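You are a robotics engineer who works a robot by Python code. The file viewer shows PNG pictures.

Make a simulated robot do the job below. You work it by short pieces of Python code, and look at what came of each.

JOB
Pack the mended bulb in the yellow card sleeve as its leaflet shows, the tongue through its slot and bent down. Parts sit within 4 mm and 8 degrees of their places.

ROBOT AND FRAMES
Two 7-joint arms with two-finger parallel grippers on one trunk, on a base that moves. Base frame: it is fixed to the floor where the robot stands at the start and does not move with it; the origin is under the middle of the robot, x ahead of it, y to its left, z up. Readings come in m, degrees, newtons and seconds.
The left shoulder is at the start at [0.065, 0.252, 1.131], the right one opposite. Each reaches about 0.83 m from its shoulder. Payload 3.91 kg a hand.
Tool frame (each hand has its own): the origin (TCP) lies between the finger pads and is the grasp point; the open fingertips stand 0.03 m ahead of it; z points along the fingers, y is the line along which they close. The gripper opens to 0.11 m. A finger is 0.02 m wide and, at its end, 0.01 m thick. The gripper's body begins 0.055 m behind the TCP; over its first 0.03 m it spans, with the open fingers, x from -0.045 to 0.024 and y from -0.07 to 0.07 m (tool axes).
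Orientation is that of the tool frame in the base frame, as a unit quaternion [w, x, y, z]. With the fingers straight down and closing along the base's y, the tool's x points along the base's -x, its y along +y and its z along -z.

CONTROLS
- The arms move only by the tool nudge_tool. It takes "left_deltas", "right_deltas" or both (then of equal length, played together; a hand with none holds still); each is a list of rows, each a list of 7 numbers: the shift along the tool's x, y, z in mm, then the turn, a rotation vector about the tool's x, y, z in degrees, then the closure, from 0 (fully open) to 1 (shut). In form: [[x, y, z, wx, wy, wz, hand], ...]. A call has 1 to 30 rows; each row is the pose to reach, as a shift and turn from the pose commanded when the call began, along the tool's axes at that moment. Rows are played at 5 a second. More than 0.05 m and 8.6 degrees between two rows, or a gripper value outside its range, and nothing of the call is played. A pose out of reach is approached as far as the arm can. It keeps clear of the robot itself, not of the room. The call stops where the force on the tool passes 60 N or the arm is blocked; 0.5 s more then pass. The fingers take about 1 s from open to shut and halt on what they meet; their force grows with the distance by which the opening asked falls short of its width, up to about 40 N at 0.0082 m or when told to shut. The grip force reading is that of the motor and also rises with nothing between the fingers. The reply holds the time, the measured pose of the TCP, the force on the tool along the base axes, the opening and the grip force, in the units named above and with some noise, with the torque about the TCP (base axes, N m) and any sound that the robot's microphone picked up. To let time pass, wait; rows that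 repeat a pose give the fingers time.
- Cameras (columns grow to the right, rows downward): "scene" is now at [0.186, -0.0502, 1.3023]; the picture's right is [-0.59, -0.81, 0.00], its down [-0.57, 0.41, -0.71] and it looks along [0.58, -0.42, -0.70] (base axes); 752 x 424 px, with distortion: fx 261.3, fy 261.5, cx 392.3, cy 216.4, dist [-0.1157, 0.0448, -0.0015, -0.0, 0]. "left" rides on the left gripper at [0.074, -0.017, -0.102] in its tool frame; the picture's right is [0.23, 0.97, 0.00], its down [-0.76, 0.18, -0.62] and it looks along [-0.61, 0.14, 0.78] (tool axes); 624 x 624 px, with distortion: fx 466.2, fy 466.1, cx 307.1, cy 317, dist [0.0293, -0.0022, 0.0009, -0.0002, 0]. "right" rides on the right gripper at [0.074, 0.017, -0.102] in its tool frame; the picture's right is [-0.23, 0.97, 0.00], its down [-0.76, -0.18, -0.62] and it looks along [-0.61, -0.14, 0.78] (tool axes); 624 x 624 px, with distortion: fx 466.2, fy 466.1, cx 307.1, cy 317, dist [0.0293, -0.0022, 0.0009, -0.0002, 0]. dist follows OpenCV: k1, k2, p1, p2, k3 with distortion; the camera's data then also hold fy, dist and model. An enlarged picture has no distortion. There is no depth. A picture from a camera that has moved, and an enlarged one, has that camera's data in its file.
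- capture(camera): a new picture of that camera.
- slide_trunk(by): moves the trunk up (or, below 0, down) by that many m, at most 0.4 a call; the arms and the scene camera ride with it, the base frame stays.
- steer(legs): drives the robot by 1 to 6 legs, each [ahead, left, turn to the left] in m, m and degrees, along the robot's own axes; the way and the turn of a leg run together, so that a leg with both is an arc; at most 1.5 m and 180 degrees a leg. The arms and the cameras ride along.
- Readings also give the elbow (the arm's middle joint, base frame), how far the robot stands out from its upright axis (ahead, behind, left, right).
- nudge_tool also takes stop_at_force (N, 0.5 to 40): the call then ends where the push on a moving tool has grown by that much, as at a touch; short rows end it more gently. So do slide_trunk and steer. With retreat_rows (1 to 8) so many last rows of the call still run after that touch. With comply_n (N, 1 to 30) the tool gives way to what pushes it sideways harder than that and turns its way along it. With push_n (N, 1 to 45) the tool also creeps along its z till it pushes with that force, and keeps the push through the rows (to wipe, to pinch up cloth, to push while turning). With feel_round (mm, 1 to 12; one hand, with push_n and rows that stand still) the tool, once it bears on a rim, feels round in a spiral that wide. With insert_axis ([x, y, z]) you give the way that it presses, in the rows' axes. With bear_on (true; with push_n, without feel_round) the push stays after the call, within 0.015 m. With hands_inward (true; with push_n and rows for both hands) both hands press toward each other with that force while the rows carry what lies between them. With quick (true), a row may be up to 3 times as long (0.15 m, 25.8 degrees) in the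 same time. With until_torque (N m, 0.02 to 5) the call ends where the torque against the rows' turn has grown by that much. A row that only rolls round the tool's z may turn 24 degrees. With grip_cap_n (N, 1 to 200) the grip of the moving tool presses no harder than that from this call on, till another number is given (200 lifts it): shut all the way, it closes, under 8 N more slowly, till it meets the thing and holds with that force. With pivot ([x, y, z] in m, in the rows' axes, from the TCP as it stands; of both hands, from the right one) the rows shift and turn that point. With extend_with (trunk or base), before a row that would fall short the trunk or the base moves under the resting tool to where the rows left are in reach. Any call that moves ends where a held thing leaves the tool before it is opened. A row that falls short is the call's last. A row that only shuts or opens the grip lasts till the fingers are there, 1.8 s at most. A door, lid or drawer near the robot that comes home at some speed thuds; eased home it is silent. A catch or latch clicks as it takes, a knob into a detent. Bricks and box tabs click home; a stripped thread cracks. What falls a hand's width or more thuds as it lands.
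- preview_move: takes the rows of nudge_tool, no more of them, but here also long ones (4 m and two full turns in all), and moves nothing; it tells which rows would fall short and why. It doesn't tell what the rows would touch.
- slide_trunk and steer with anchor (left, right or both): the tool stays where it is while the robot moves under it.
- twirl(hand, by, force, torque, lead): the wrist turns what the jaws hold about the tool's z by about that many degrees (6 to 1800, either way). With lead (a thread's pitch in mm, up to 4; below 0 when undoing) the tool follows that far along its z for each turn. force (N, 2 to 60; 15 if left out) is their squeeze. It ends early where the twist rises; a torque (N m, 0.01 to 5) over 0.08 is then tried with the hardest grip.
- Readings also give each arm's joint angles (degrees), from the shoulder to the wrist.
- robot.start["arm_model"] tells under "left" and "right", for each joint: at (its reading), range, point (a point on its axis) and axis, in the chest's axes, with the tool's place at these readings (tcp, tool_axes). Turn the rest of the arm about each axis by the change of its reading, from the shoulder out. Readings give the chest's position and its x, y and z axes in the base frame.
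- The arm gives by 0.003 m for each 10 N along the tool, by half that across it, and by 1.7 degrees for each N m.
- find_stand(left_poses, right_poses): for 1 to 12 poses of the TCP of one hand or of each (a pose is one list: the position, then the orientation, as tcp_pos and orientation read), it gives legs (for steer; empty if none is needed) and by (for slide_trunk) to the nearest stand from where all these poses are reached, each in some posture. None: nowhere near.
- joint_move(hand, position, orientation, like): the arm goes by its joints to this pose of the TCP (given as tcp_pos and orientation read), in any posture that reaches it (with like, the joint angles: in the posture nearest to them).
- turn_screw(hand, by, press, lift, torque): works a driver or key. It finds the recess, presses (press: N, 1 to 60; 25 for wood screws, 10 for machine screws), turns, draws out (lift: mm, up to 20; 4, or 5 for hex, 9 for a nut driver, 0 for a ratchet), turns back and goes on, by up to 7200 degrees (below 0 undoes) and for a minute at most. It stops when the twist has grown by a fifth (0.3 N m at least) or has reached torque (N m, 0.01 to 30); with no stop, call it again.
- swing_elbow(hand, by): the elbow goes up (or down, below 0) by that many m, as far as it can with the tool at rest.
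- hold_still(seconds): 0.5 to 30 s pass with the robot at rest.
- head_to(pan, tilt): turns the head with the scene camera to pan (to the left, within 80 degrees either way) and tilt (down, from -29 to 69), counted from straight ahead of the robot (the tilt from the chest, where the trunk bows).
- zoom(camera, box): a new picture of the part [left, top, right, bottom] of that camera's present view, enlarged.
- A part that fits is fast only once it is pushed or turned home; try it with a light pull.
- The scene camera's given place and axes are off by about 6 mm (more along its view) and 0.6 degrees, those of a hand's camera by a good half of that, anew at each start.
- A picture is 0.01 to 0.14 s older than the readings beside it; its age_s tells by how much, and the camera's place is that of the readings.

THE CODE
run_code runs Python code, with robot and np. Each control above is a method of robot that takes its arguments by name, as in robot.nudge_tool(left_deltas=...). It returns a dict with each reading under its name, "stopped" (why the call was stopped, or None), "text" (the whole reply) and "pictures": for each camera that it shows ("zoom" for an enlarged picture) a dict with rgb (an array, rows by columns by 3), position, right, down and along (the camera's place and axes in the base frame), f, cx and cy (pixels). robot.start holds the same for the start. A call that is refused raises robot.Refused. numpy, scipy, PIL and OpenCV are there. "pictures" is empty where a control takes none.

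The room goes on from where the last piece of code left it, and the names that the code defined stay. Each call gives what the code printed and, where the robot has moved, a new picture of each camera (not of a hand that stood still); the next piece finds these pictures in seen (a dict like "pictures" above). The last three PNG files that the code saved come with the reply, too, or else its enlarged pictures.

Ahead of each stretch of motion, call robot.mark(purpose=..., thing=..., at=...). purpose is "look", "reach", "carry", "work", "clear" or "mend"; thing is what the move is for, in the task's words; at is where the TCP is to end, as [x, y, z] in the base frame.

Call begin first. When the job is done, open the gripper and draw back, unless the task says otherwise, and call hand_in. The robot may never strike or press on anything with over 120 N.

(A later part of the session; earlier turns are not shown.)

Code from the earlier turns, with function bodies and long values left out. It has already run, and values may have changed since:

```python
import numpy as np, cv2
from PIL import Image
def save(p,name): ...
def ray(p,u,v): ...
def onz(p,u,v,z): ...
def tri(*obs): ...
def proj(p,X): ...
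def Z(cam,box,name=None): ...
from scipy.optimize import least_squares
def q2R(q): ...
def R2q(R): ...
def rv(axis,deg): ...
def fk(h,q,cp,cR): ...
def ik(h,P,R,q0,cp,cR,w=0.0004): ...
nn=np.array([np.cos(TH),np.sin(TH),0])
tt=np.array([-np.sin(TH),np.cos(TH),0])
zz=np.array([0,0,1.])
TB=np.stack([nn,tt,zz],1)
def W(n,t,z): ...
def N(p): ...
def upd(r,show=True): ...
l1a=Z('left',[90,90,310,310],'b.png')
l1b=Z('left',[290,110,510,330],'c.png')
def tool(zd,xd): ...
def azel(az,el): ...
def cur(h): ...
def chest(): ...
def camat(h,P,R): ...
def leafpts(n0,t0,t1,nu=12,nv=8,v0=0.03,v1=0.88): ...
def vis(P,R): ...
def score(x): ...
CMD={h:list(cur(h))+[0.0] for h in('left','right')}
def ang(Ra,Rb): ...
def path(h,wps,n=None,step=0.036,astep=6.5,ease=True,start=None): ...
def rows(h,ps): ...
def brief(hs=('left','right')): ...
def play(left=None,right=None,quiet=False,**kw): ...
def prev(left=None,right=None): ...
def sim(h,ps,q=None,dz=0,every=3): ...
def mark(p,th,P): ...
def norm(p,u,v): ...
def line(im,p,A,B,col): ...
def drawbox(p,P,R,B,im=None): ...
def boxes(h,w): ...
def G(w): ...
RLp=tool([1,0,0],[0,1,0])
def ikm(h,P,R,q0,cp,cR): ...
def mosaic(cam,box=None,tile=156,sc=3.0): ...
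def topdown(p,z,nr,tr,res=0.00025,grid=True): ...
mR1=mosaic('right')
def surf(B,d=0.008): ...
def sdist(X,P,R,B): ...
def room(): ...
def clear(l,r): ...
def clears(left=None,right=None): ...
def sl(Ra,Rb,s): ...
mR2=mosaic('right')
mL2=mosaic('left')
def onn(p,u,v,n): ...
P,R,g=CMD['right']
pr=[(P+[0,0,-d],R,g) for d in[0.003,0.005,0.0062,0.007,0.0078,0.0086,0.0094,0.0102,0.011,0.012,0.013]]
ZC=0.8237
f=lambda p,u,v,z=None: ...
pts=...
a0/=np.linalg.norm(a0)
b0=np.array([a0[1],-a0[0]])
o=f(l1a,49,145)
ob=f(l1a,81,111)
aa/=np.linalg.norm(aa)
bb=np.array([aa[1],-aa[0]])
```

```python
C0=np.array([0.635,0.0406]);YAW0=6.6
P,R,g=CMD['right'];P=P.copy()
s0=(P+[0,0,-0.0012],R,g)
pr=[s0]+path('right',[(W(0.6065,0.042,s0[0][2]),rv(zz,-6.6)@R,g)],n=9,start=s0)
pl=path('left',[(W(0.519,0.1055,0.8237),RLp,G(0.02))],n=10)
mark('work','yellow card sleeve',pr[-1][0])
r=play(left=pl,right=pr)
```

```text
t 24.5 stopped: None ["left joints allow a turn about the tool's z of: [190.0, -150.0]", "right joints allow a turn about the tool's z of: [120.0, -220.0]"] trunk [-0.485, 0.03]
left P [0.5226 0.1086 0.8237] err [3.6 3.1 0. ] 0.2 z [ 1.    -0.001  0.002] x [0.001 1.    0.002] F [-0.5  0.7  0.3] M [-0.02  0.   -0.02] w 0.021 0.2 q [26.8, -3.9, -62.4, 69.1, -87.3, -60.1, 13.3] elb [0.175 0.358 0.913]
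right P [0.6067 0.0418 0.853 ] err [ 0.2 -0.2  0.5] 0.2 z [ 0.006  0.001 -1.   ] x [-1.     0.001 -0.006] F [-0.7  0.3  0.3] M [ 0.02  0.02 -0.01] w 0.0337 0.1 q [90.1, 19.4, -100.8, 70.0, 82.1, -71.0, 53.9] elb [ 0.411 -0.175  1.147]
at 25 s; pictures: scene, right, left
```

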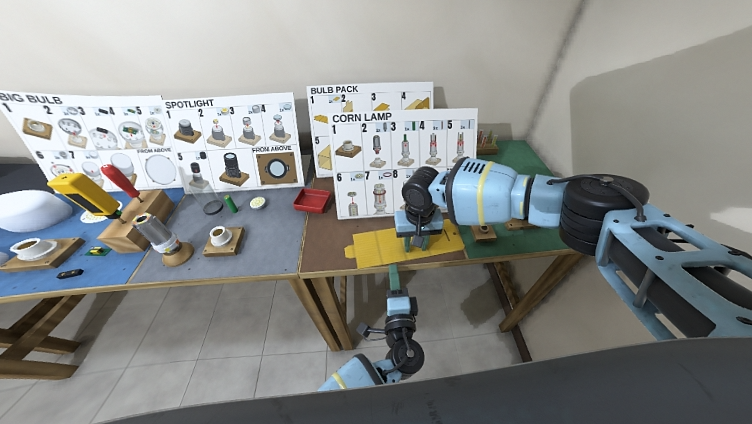

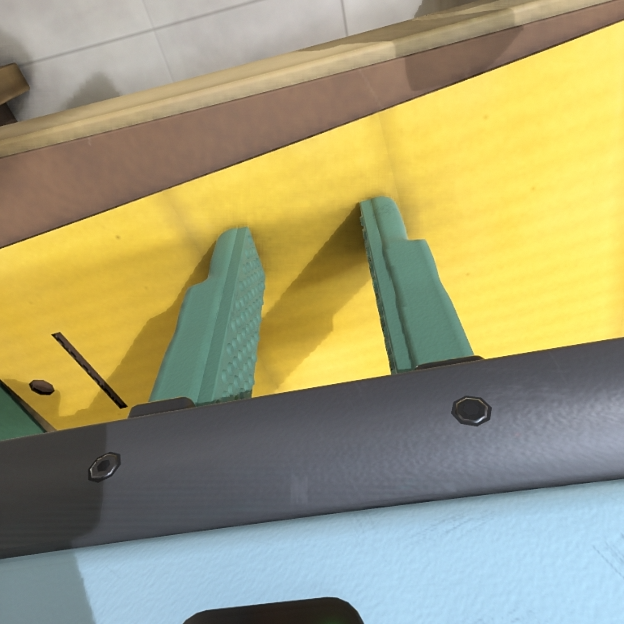

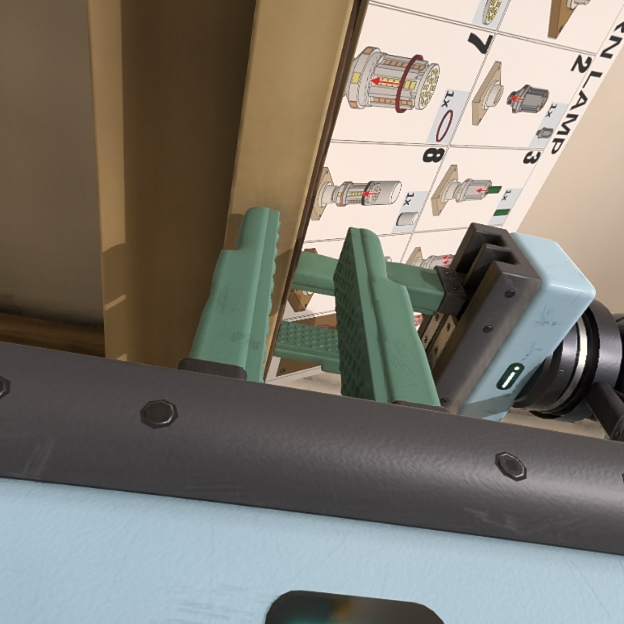

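```python
print(r['text'])
mR3=mosaic('right')
Image.fromarray(topdown(mR3,ZC,(0.53,0.70),(-0.11,0.16),res=0.0002)).save('b.png')
c=robot.capture(camera='right');print(c.keys(),c['text'])
_=Z('right',[330,170,440,280],'a.png')
```

```text
clock: 24.5
left_tcp_pos: [0.5291, -0.0702, 0.8237]
left_orientation: [0.577, 0.577, 0.408, 0.41]
left_contact_force: [-0.2, 0.8, 0.3]
left_moment: [-0.02, 0.01, -0.02]
left_width: 0.021
left_finger_force: 0.2
left_joint angles: [26.8, -3.9, -62.4, 69.1, -87.3, -60.1, 13.3]
left_elbow: [0.2834, 0.2805, 0.9133]
right_tcp_pos: [0.5864, -0.1611, 0.853]
right_orientation: [0.003, 0.168, 0.986, 0.0]
right_contact_force: [-0.6, 0.5, 0.3]
right_moment: [0.02, 0.01, -0.01]
right_width: 0.0337
right_finger_force: 0.1
right_joint angles: [90.1, 19.4, -100.8, 70.0, 82.1, -71.0, 53.9]
right_elbow: [0.3299, -0.3008, 1.1473]
left joints allow a turn about the tool's z of: [190.0, -150.0]
right joints allow a turn about the tool's z of: [120.0, -220.0]
trunk travel left (down, up): [-0.485, 0.03]
robot x, y, heading: [0.1134, 0.1227, -18.6]
stands out: [0.59, 0.28, 0.313, 0.409]
chest position: [0.1212, 0.1229, 1.2366]
chest axes: [[0.919, -0.3084, -0.2455], [0.3182, 0.948, 0.0], [0.2327, -0.0781, 0.9694]]
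head pan, tilt: [-6.1, 48.0]
dict_keys(['stopped', 'text', 'taken', 'pictures']) taken
at 25 s; pictures: b.png, a.png
```

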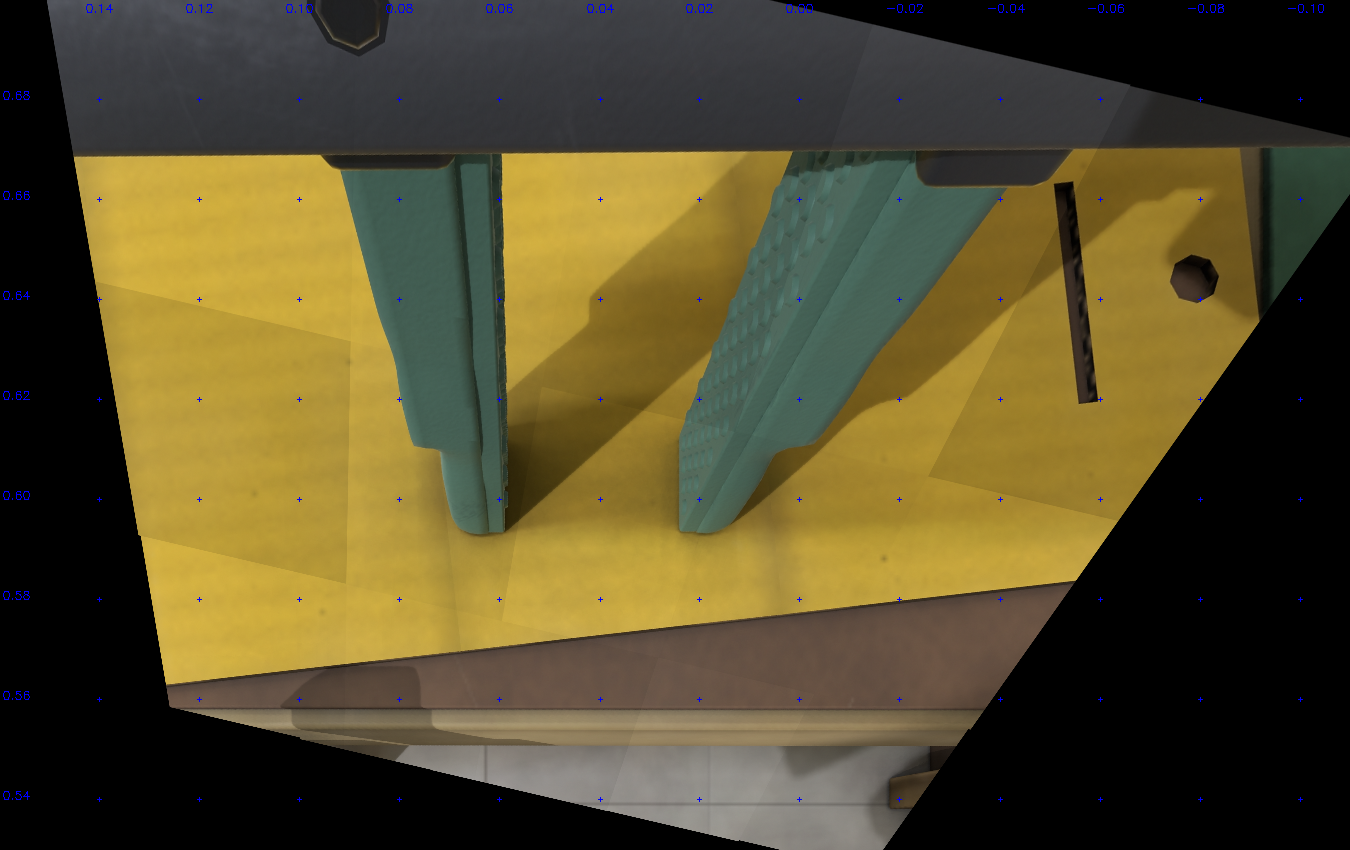

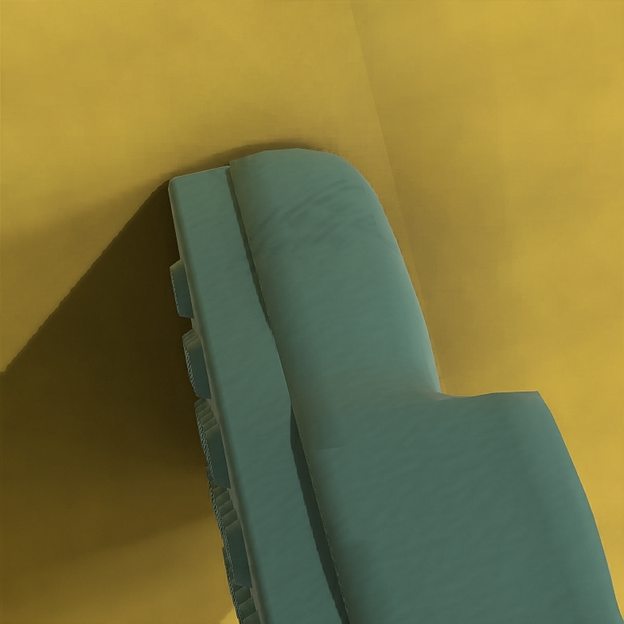

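```python
P,R,g=CMD['right']
s0=(P+[0,0,-0.0005],R,g)
pr=[s0,s0]+path('right',[(s0[0]+W(-0.0415,-0.001,0),rv(zz,-6.6)@R,g)],n=10,start=s0)
mark('work','yellow card sleeve',pr[-1][0])
r=play(right=pr,push_n=6);brief(['left'])
```

```text
t 27.4 stopped: None ["right joints allow a turn about the tool's z of: [110.0, -240.0]"] trunk [-0.485, 0.03]
right P [0.5653 0.0403 0.8536] err [ 0.3 -0.7  1.6] 0.2 z [ 0.004 -0.002 -1.   ] x [-0.993  0.115 -0.004] F [ 2.9 -0.6  5.2] M [-0.03 -0.06  0.02] w 0.0337 0.0 q [89.6, 24.1, -101.1, 82.2, 78.4, -71.5, 68.7] elb [ 0.399 -0.201  1.144]
left P [0.5223 0.1087 0.8238] err [3.3 3.2 0.1] 0.2 z [ 1.    -0.001  0.002] x [0.001 1.    0.002] F [-0.3  0.2  0.3] M [-0.03 -0.02  0.02] w 0.021 0.1 q [26.8, -3.9, -62.4, 69.1, -87.3, -60.1, 13.3] elb [0.175 0.358 0.913]
at 27 s; pictures: scene, right
```

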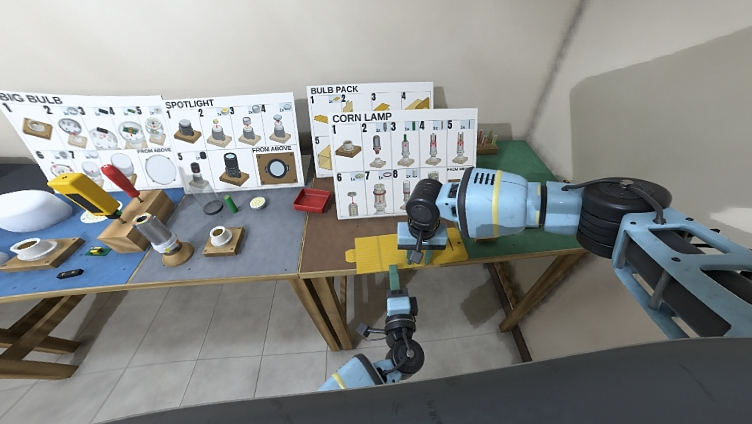

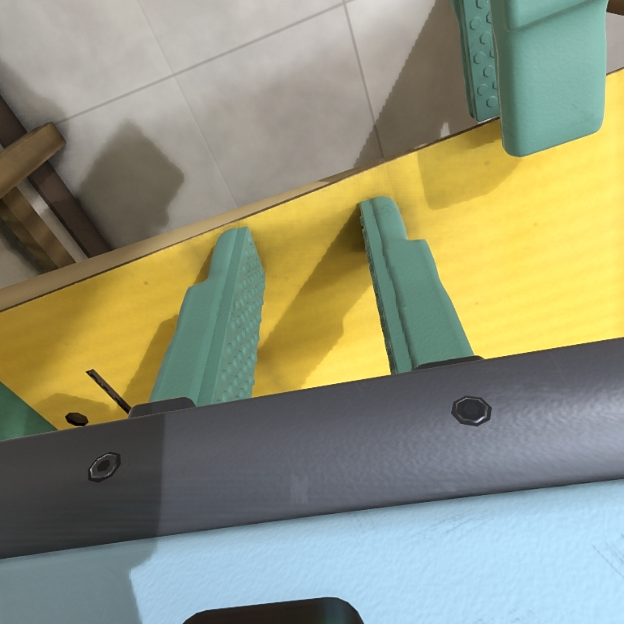

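```python
mR4=mosaic('right');mL4=mosaic('left',[156,60,468,400])
Image.fromarray(topdown(mR4,ZC,(0.50,0.64),(-0.11,0.16),res=0.0002)).save('b.png')
save(mL4,'a.png')
mS4=mosaic('scene',[320,210,500,300],tile=110,sc=7)
Image.fromarray(topdown(mS4,0.8145,(0.50,0.70),(-0.13,0.25))).save('c.png')
```

```text
at 27 s; pictures: b.png, a.png, c.png
```

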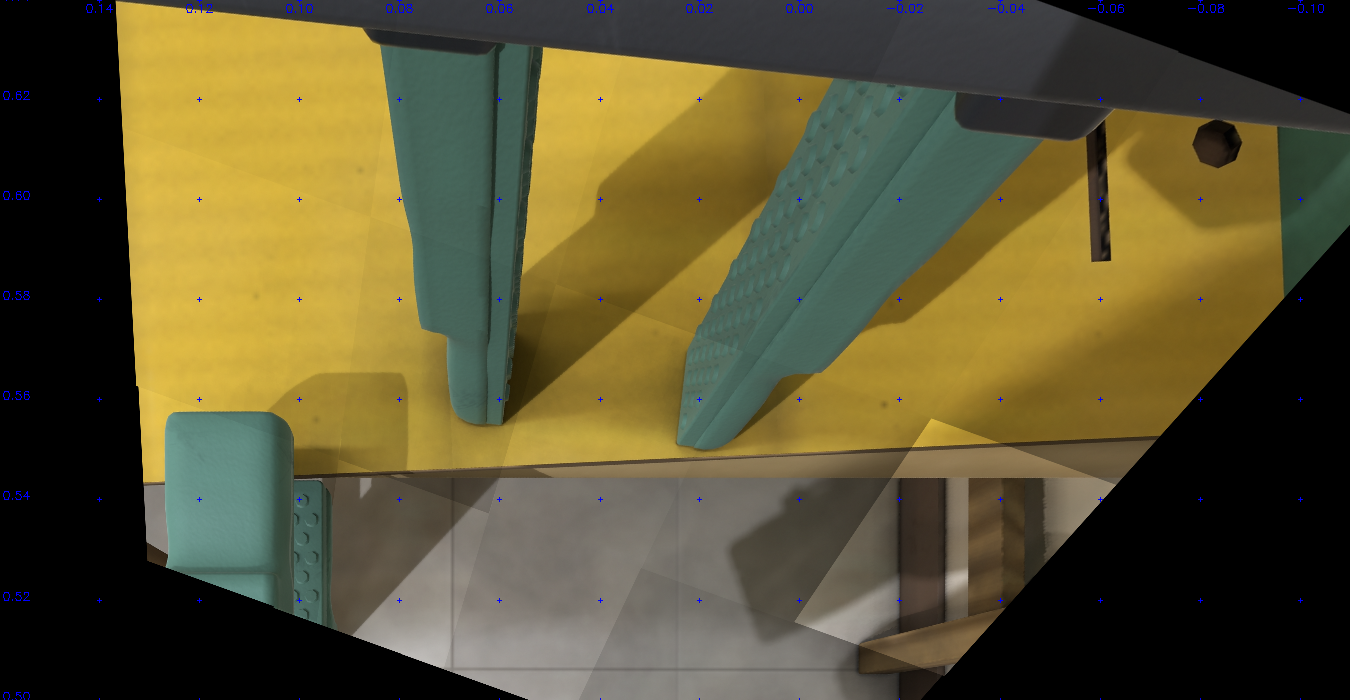

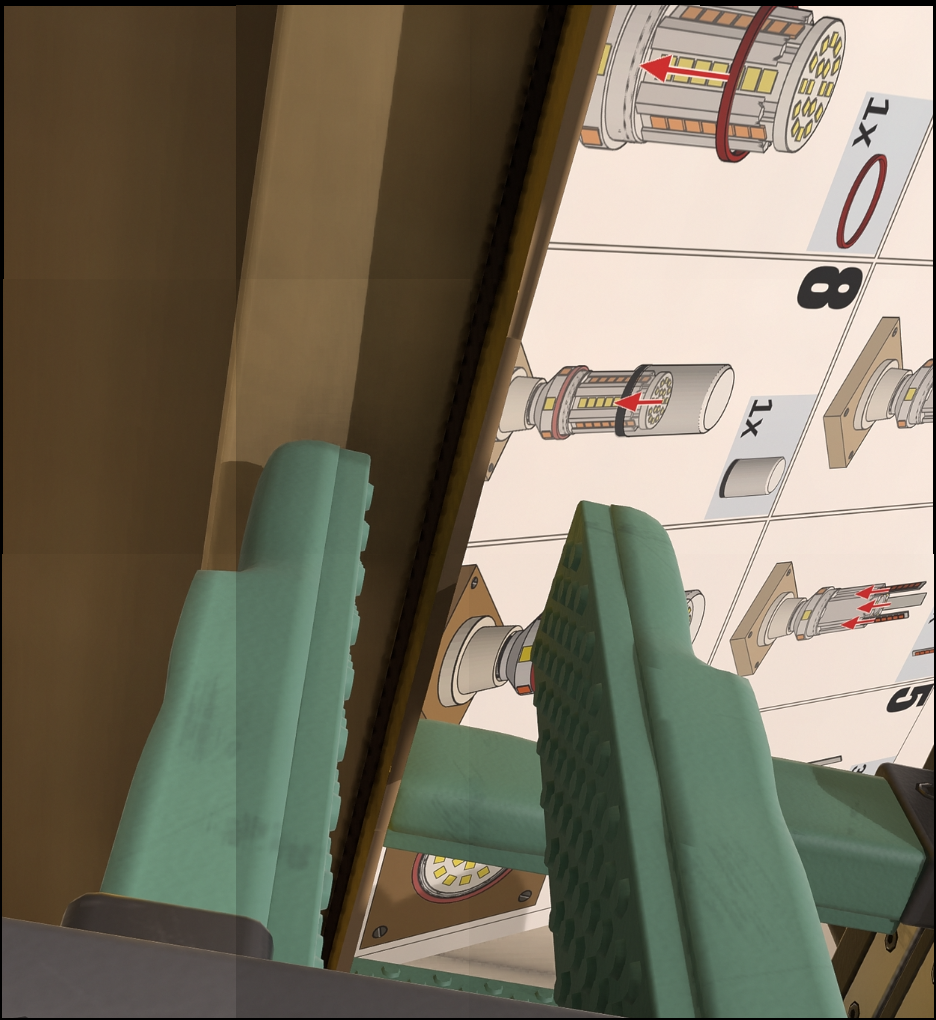

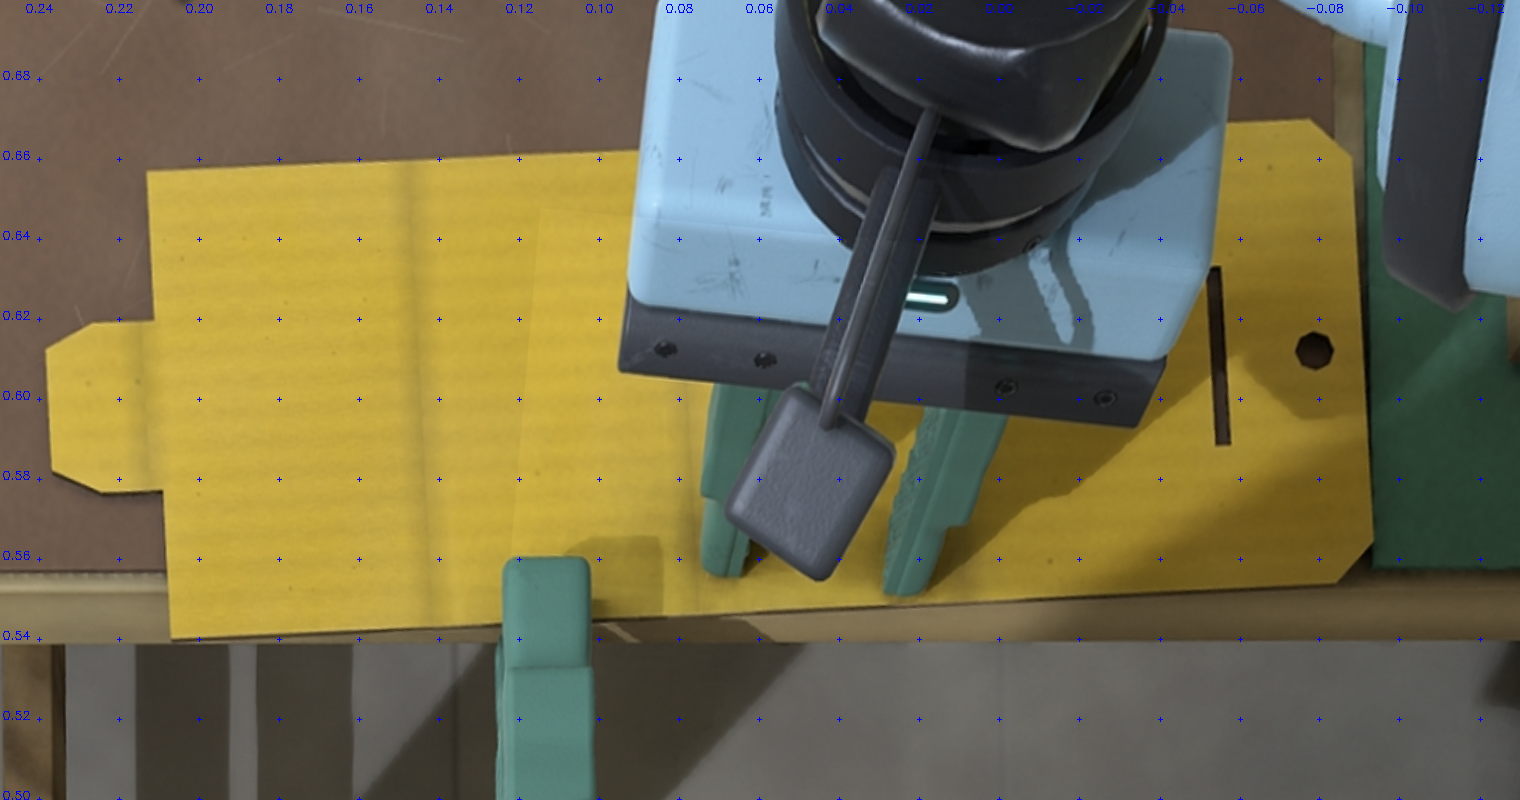

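```python
def intool(p,u,v,ax,val):
    P,R=p['tcp'];o,r=ray(p,u,v);o=R.T@(o-P);r=R.T@r;return (o+r*(val-o[ax])/r[ax])*1000
im=np.clip(mL4['rgb'][380:580,330:630].astype(float)*3,0,255).astype(np.uint8)
Image.fromarray(im).resize((1200,800),Image.BICUBIC).save('a.png')
print(intool(mL4,370,455,2,.03),intool(mL4,582,501,2,.03))
for u in(425,430,435,440,445,450,455,460,470,480):print(u,intool(mL4,u,490,2,.024))
for uv in[(505,153),(603,130)]:
    pass
print('Lfinger top in R cam',N(onz(seen['right'],510,155,0.8237+0.0105+0.008)),N(onz(seen['right'],601,131,0.8237+0.0105+0.008)))
print('Lfinger low in R cam',N(onz(seen['right'],474,121,0.8237-0.0105)),N(onz(seen['right'],457,0,0.8237-0.0105)))
```

```text
[  7.945  -11.0003  30.    ] [ 7.923 11.886 30.   ]
425 [ 8.3824 -5.1725 24.    ]
430 [ 8.4981 -4.6828 24.    ]
435 [ 8.6137 -4.1931 24.    ]
440 [ 8.7293 -3.7033 24.    ]
445 [ 8.8449 -3.2136 24.    ]
450 [ 8.9605 -2.7239 24.    ]
455 [ 9.0762 -2.2341 24.    ]
460 [ 9.1918 -1.7444 24.    ]
470 [ 9.4231 -0.7648 24.    ]
480 [ 9.6543  0.2147 24.    ]
Lfinger top in R cam [0.5471 0.0978 0.8422] [0.5486 0.118  0.8422]
Lfinger low in R cam [0.5473 0.0972 0.8132] [0.5165 0.0967 0.8132]
at 27 s; pictures: a.png
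```

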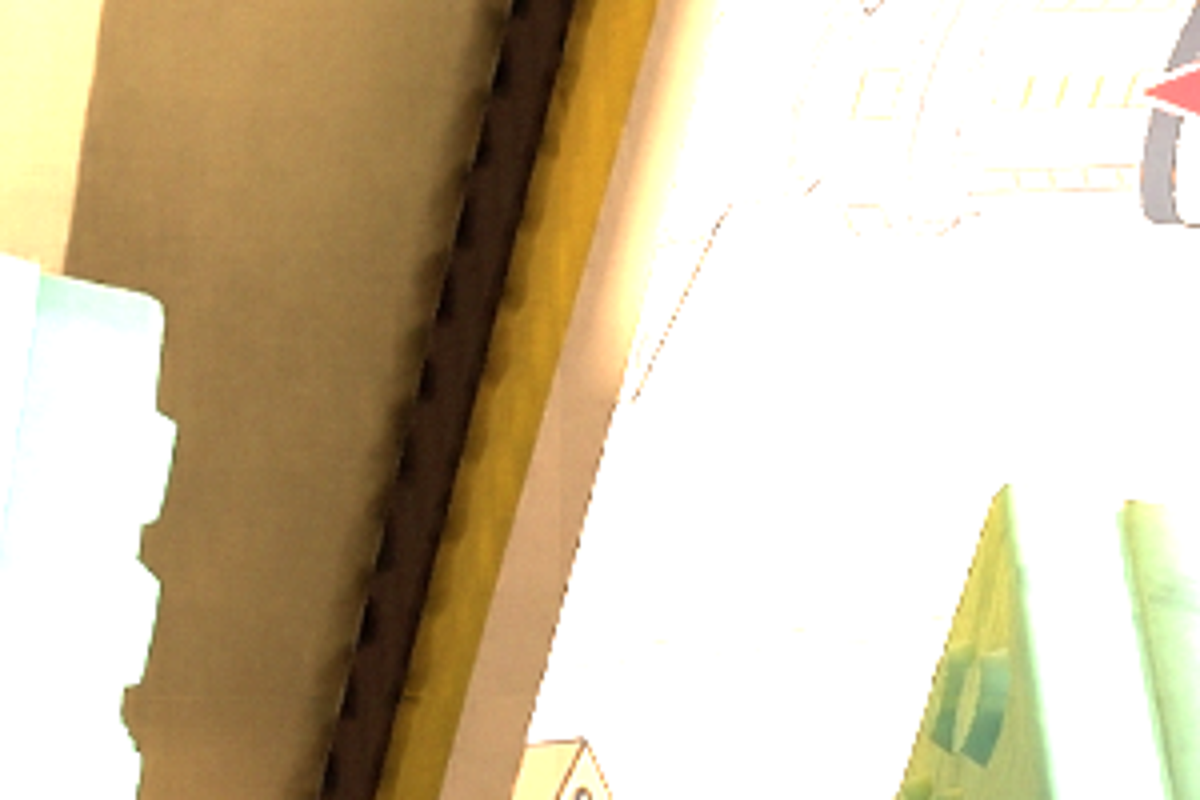

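```python
def rebase(h,rot=False):
    P,R=cur(h);CMD[h][0]=P
    if rot: CMD[h][1]=R
rebase('left');rebase('right')
P,R,g=CMD['left'];P2=P+W(0.002,-0.001,-0.0008)
pl=[(0.5*(P+P2),R,G(0.016)),(P2,R,G(0.01)),(P2,R,1.0)]
mark('reach','side panel of the yellow card sleeve',P2)
r=play(left=pl,grip_cap_n=25);brief(['right'])
mR5=mosaic('right');Image.fromarray(topdown(mR5,ZC,(0.50,0.64),(-0.11,0.16),res=0.0002)).save('b.png')
```

```text
t 28.4 stopped: None ["left joints allow a turn about the tool's z of: [190.0, -150.0]"] trunk [-0.485, 0.03]
left P [0.5213 0.1066 0.8229] err [-3.  -1.2 -0.1] 0.4 z [1.    0.    0.007] x [-0.     1.    -0.002] F [-0.8  0.5  2.5] M [ 0.05 -0.07 -0.04] w 0.0013 35.0 q [27.1, -4.3, -62.5, 68.1, -87.8, -60.3, 14.0] elb [0.177 0.358 0.911]
right P [0.5652 0.0404 0.8536] err [-0.1  0.1  0. ] 0.1 z [ 0.002  0.    -1.   ] x [-0.993  0.117 -0.002] F [ 2.3 -1.5  6.1] M [-0.05 -0.06  0.05] w 0.0337 0.1 q [89.6, 24.1, -101.1, 82.2, 78.4, -71.5, 68.7] elb [ 0.399 -0.201  1.144]
at 28 s; pictures: scene, left, b.png
```

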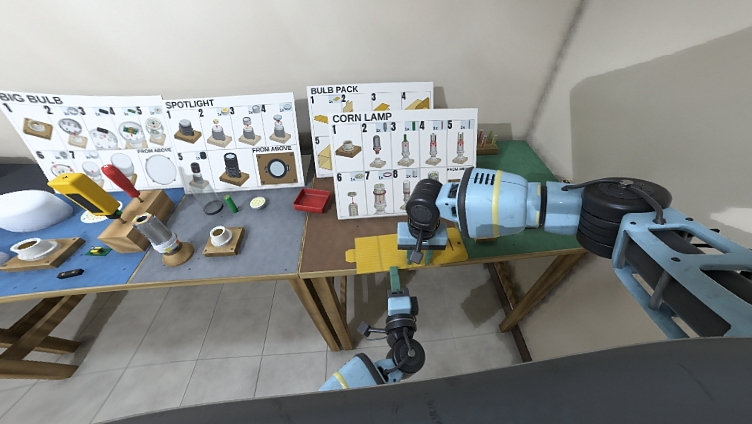

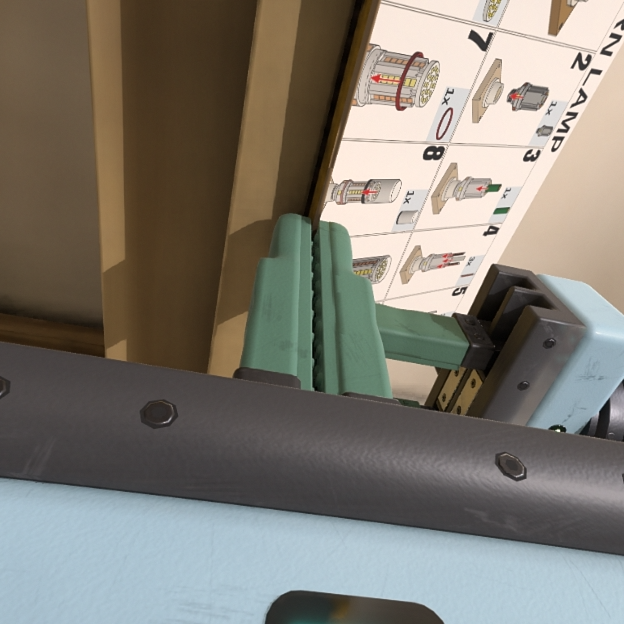

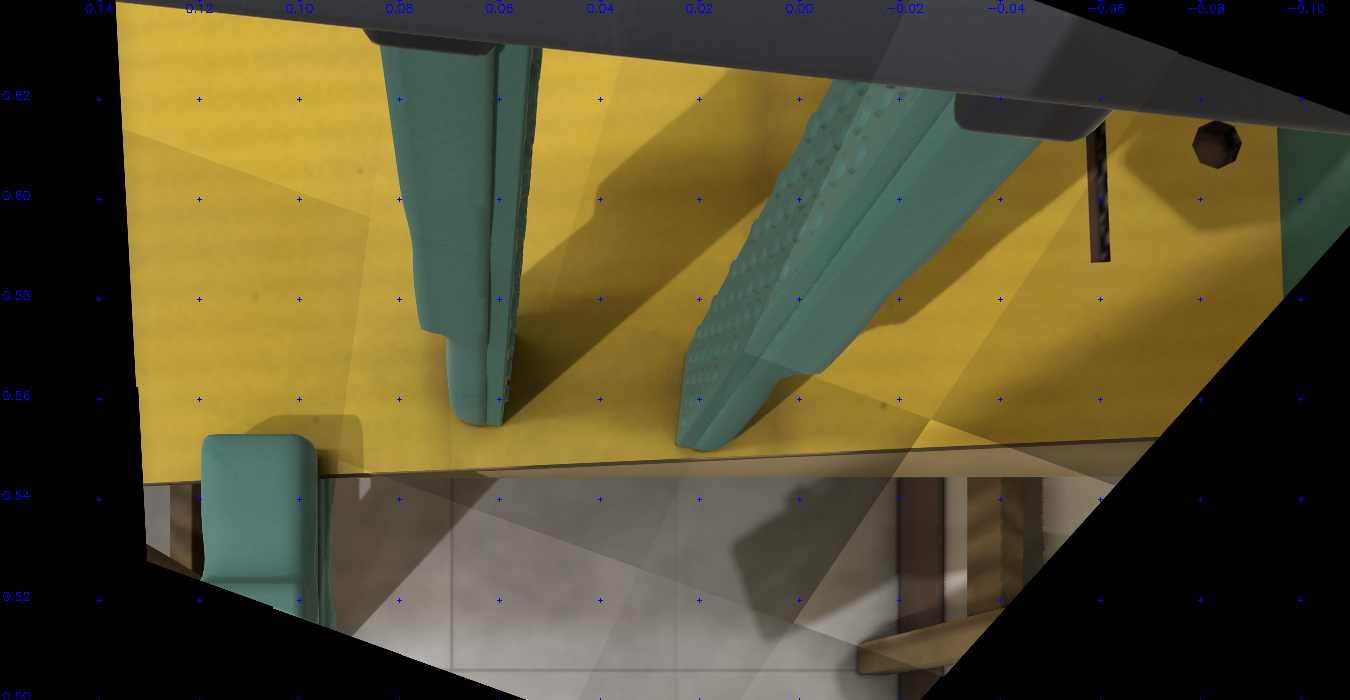

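```python
rebase('left');rebase('right')
PL0,RL0,_=CMD['left']
def ss(x): x=np.clip(x,0,1);return x*x*(3-2*x)
rB=0.0368
def Lfold(beta,s=1.0,lift=0.0006):
    R1=rv(zz,-2.7*s)@RL0
    P1=PL0+W(-0.020*s,0,lift*s)
    aa=rv(zz,2.7*(1-s))@tt;bb=rv(zz,2.7*(1-s))@nn
    h=P1-rB*aa
    return (h+rv(bb,beta)@(P1-h),rv(bb,beta)@R1,1.0)
bet=[0,0,0,0,0,0,2,7,14,21,28,35,42,47]
sv=[0,0,.15,.4,.65,.87,1]+[1]*7
pl=[Lfold(b,s) for b,s in zip(bet,sv)]
RRn=tool([0,0,-1],[-1,0,0])
P,R,g=CMD['right']
pr=path('right',[(P+[0,0,0.03],R,g),(W(0.548,0.03,0.995),RRn,G(0.018))],n=10)
prev(pl,pr);clears(pl,pr)
mark('work','side panel of the yellow card sleeve',Lfold(90)[0])
r=play(left=pl,right=pr)
```

```text
every row is in reach
hand-hand [29, 32, 42, 56, 71, 87, 102, 115, 122, 123, 119, 115, 111, 109]
L-room [5, 5, 8, 13, 17, 22, 24, 24, 24, 25, 26, 26, 28, 29]
R-room [9, 23, 40, 56, 73, 89, 106, 122, 136, 143, 143, 143, 143, 143]
t 31.6 stopped: None ["left joints allow a turn about the tool's z of: [130.0, -80.0]", "right joints allow a turn about the tool's z of: [100.0, -230.0]"] trunk [-0.485, 0.03]
left P [0.5021 0.0955 0.8503] err [ 0.9  0.7 -0.1] 0.4 z [ 0.999 -0.035 -0.028] x [0.044 0.681 0.731] F [ 0.2 -0.7  0.8] M [-0.13 -0.11 -0.04] w 0.0013 35.3 q [24.3, -2.7, -62.8, 78.7, -82.8, -59.3, -43.1] elb [0.163 0.368 0.909]
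right P [0.547  0.0294 0.9941] err [-1.  -0.6 -0.9] 0.3 z [-0.004 -0.003 -1.   ] x [-1.    -0.001  0.004] F [0.2 0.6 0.6] M [ 0.    0.   -0.05] w 0.0189 0.1 q [101.5, 31.0, -94.6, 96.3, 87.3, -84.7, 66.2] elb [ 0.399 -0.24   1.216]
at 32 s; pictures: scene, right, left
```

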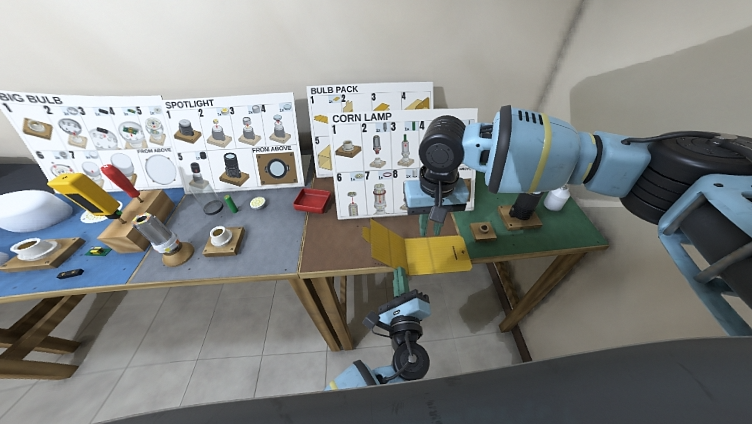

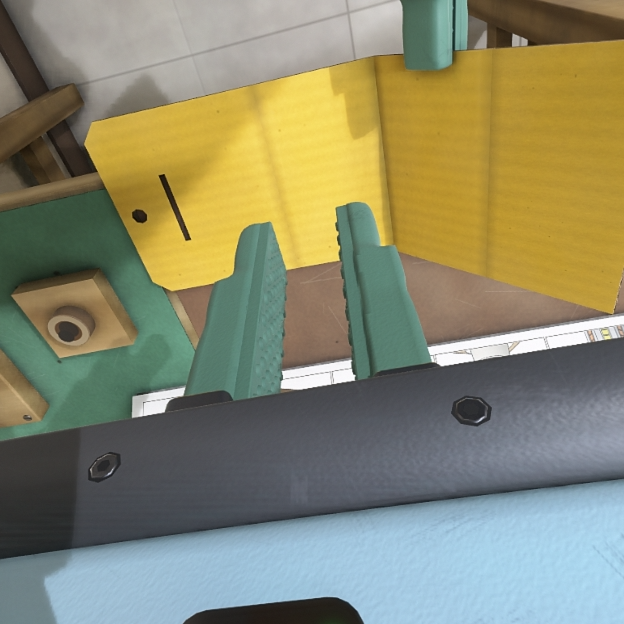

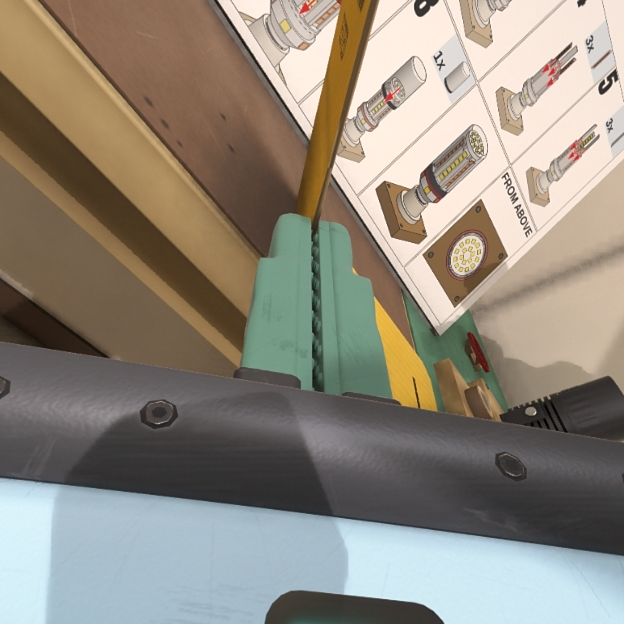

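```python
PW=0.065;CW=0.114;TK=0.0016
def frames(x):
    """x: n,t,z of front end of crease 2 (mid-plane), roll(n),pitch(t),yaw, angles B,A,D,T (deg). table coords"""
    o=np.array(x[:3]);R=rv([0,0,1],x[5])@rv([0,1,0],x[4])@rv([1,0,0],x[3])
    F={'C':(o,R)}
    RB=R@rv([1,0,0],x[6]);F['B']=(o,RB)
    RA=RB@rv([1,0,0],x[7]);F['A']=(o+RB@[0,PW,0],RA)
    F['T']=(F['A'][0]+RA@[0,0.0675,0],RA@rv([1,0,0],x[9]))
    F['D']=(o+R@[0,-PW,0],R@rv([1,0,0],-x[8]))
    return F
CP=dict(c2f=('C',0,0),c2b=('C',CW,0),c3f=('C',0,-PW),c3b=('C',CW,-PW),c1f=('B',0,PW),c1b=('B',CW,PW),af=('A',0,.0643),ab=('A',CW,.0643),trf=('A',.0363,.0643),trb=('A',.0777,.0643),tcf=('T',.0363,0),tcb=('T',.0777,0),tf2=('T',.0363,.0116),tb2=('T',.0777,.0116),tf=('T',.0424,.0237),tb=('T',.0716,.0237),
 fr=('D',0,-.0912),fr2=('D',.01,-.1012),br2=('D',.104,-.1012),br=('D',CW,-.0912),s1=('D',.035,-.0673),s2=('D',.035,-.0635),s3=('D',.079,-.0673),s4=('D',.079,-.0635),hole=('D',.057,-.0891))
OUT=[['c2f','c1f','af','trf','tcf','tf2','tf','tb','tb2','tcb','trb','ab','c1b','c2b','c3b','br','br2','fr2','fr','c3f','c2f','c2b'],['c1f','c1b'],['c3f','c3b'],['tcf','tcb'],['s1','s2','s4','s3','s1']]
def cpt(F,k,side=1):
    f_,b,a=CP[k];o,R=F[f_];X=o+R@[b,a,side*TK/2]
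    if k[0]=='c':
        o2,R2=F[{'1':'A','2':'B','3':'D'}[k[1]]];m=R[:,2]+R2[:,2];X=o+R@[b,a,0]+side*TK/2*m/(1+R[:,2]@R2[:,2])
    return TB@X
def drawcard(p,x,side=1,im=None,col=(255,0,0)):
    im=np.ascontiguousarray(p['rgb']).copy() if im is None else im;F=frames(x)
    for L in OUT:
        for a,b in zip(L,L[1:]): line(im,p,cpt(F,a,side),cpt(F,b,side),col)
    return im
def fit(obs,x0,sig=None):
    x0=np.array(x0,float);sig=np.array([.02]*3+[10]*3+[40]*4 if sig is None else sig,float)
    def f(x):
        F=frames(x);o=[]
        for ob in obs:
            p,k,uv=ob[:3];s=ob[3] if len(ob)>3 else 1
            if isinstance(k,str): o+=list(proj(p,cpt(F,k,s))[0]-uv)
            else:
                a,b=proj(p,np.array([cpt(F,k[0],s),cpt(F,k[1],s)]));d=(b-a)/np.linalg.norm(b-a);o.append(d[0]*(uv[1]-a[1])-d[1]*(uv[0]-a[0]))
        return np.r_[np.array(o)/2,(x-x0)/sig]
    s=least_squares(f,x0,x_scale=sig);print('fit',np.round(s.x[:3],4),np.round(s.x[3:],1),'res',np.round(s.fun[:-10]*2).astype(int));return s.x
mR6=mosaic('right');x6=[0.524,0.069,0.823,0,0,0,47,0,0,0]
Image.fromarray(drawcard(mR6,x6)[:1000]).save('a.png')
```

```text
at 32 s; pictures: a.png
```

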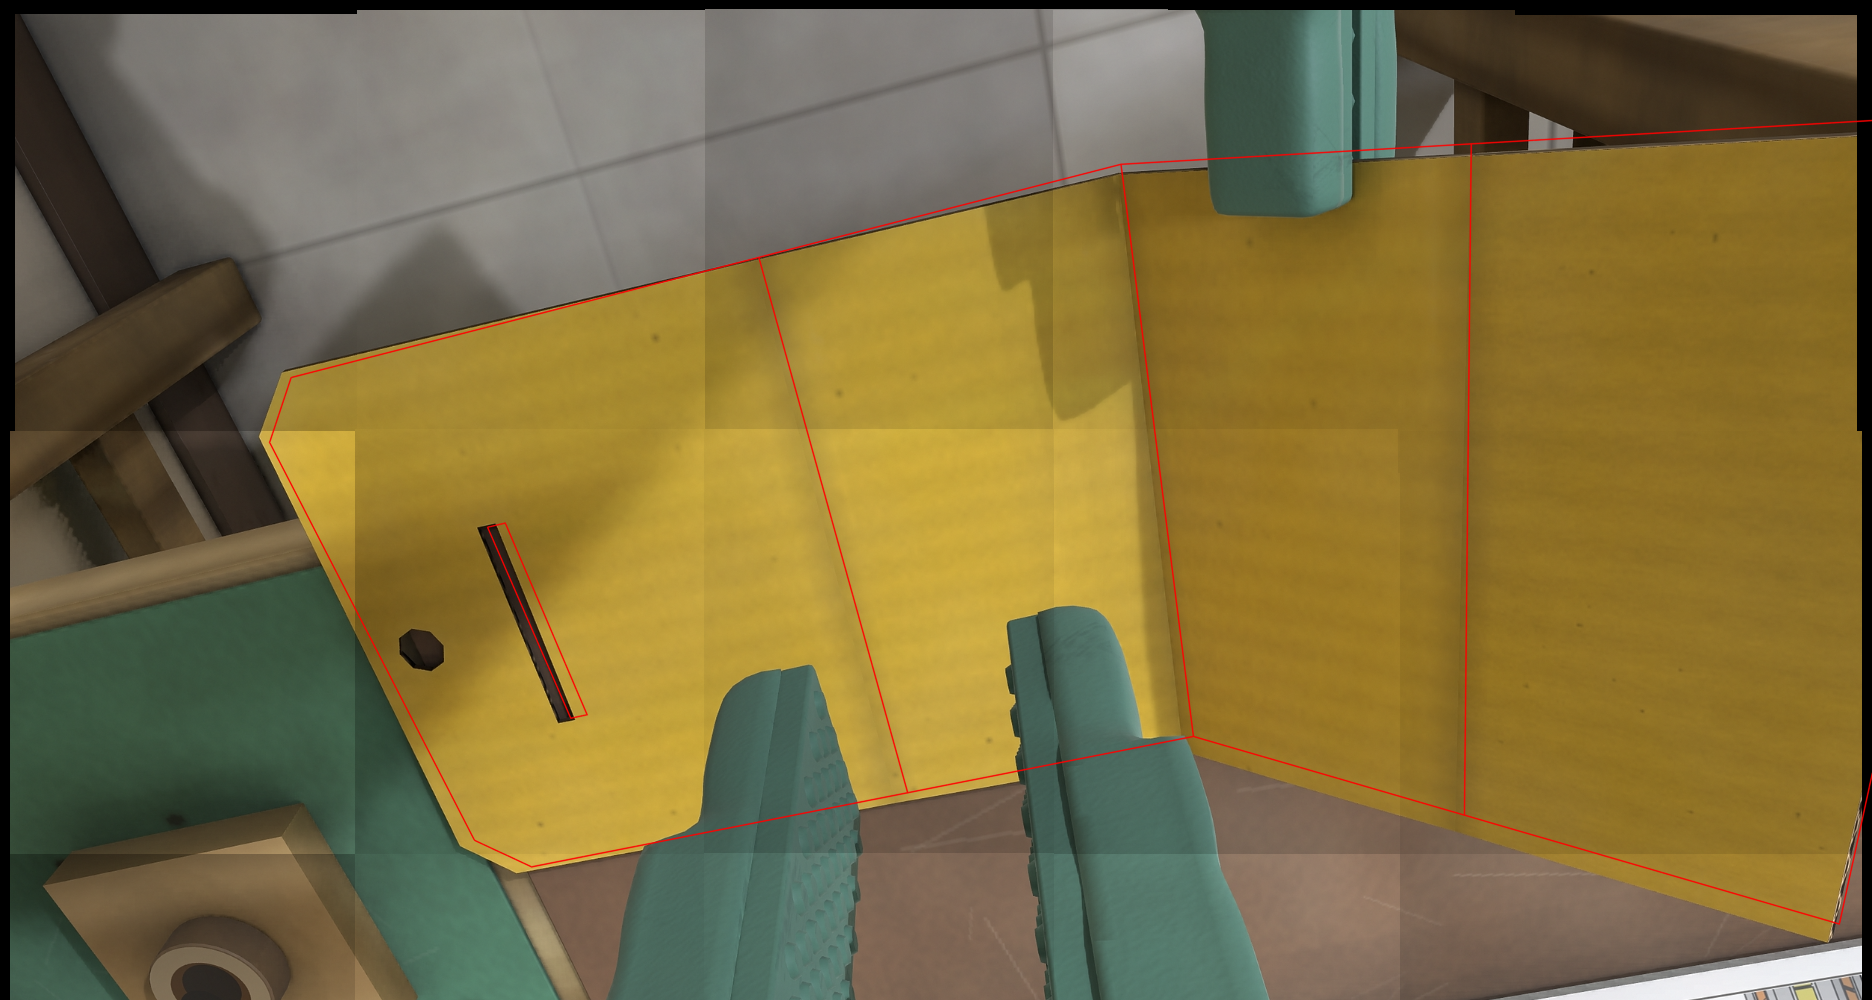

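```python
m=mR6
x6=fit([(m,'c2f',(1120,174)),(m,'fr',(282,373)),(m,'fr2',(259,437)),(m,'br2',(460,846)),(m,'br',(517,873)),(m,'s1',(478,528)),(m,'s2',(496,524)),(m,'s3',(558,722.5)),(m,'s4',(574.5,719.5)),(m,'ab',(1828,942)),(m,('c2f','c2b'),(1181,732)),(m,('c2b','c1b'),(1200,757)),(m,('c1f','af'),(1855,137))],x6)
```

```text
fit [0.5254 0.0686 0.824 ] [ -0.5  -1.1  -1.   53.5 -12.   -0.6   0. ] res [ 0  0  0  0  0  1 -1 -1 -1  0  0  0  0  0  0  0  0  0  0  0  2  0  0]
at 32 s; pictures: none, as the robot has not moved
```

```python
pl=[Lfold(b,1,lift=0.0003) for b in[52,59,66,73,80,86,92,96,97]]
mark('work','side panel of the yellow card sleeve',pl[-1][0])
r=play(left=pl)
p=Z('scene',[350,200,490,290],'a.png')
RL9=tool([1,-0.012,0],[0,0,1])
P9=Lfold(90,1,0.0003)[0]
print(N(P9))
```

```text
t 33.7 stopped: None ["left joints allow a turn about the tool's z of: [80.0, -20.0]"] trunk [-0.485, 0.03]
left P [0.5024 0.0658 0.8607] err [1.1 0.5 1. ] 0.5 z [ 0.999  0.005 -0.038] x [ 0.038 -0.124  0.992] F [-1.6 -1.3  3.6] M [-0.09 -0.16 -0.04] w 0.0013 35.1 q [30.8, -6.2, -70.9, 74.2, -75.6, -68.7, -93.3] elb [0.194 0.346 0.919]
[0.5013 0.0698 0.86  ]
at 34 s; pictures: scene, left, a.png
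```

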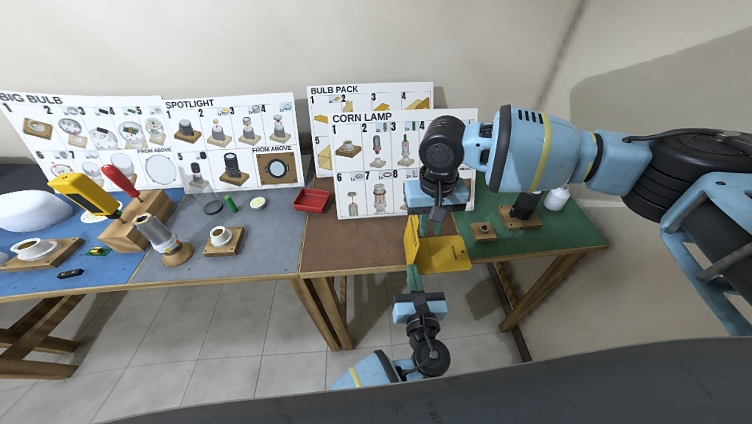

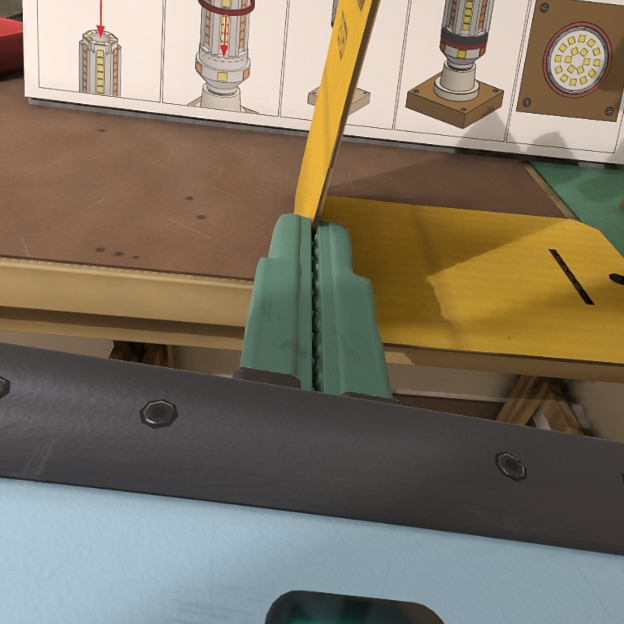

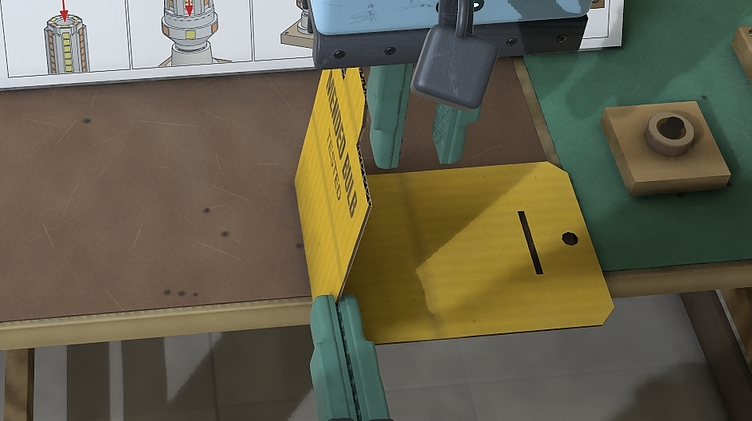

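```python
P9d=P9+W(0.022,-0.0003,-0.002)
pl=[Lfold(93,1,.0003),(P9,Lfold(90,1,.0003)[1],G(0.016)),(P9+W(0.003,0,0),sl(Lfold(90)[1],RL9,.3),G(0.016)),(P9+W(0.012,0,-0.001),sl(Lfold(90)[1],RL9,.7),G(0.016)),(P9d-W(0.002,0,0),RL9,G(0.016)),(P9d,RL9,G(0.016))]
mark('reach','side panel of the yellow card sleeve',P9d)
r=play(left=pl)
mL7=mosaic('left');save(mL7,'b.png')
p=Z('scene',[350,200,490,290],'a.png')
```

```text
t 35.2 stopped: None ["left joints allow a turn about the tool's z of: [90.0, -70.0]"] trunk [-0.485, 0.03]
left P [0.525  0.0695 0.859 ] err [1.8 0.1 1. ] 0.2 z [ 1.    -0.014  0.   ] x [-0.     0.001  1.   ] F [ 0.2 -0.5  0. ] M [0.02 0.02 0.  ] w 0.0159 0.5 q [33.2, -6.1, -70.0, 70.3, -77.4, -66.0, -82.1] elb [0.211 0.348 0.924]
at 35 s; pictures: scene, left, b.png, a.png
```

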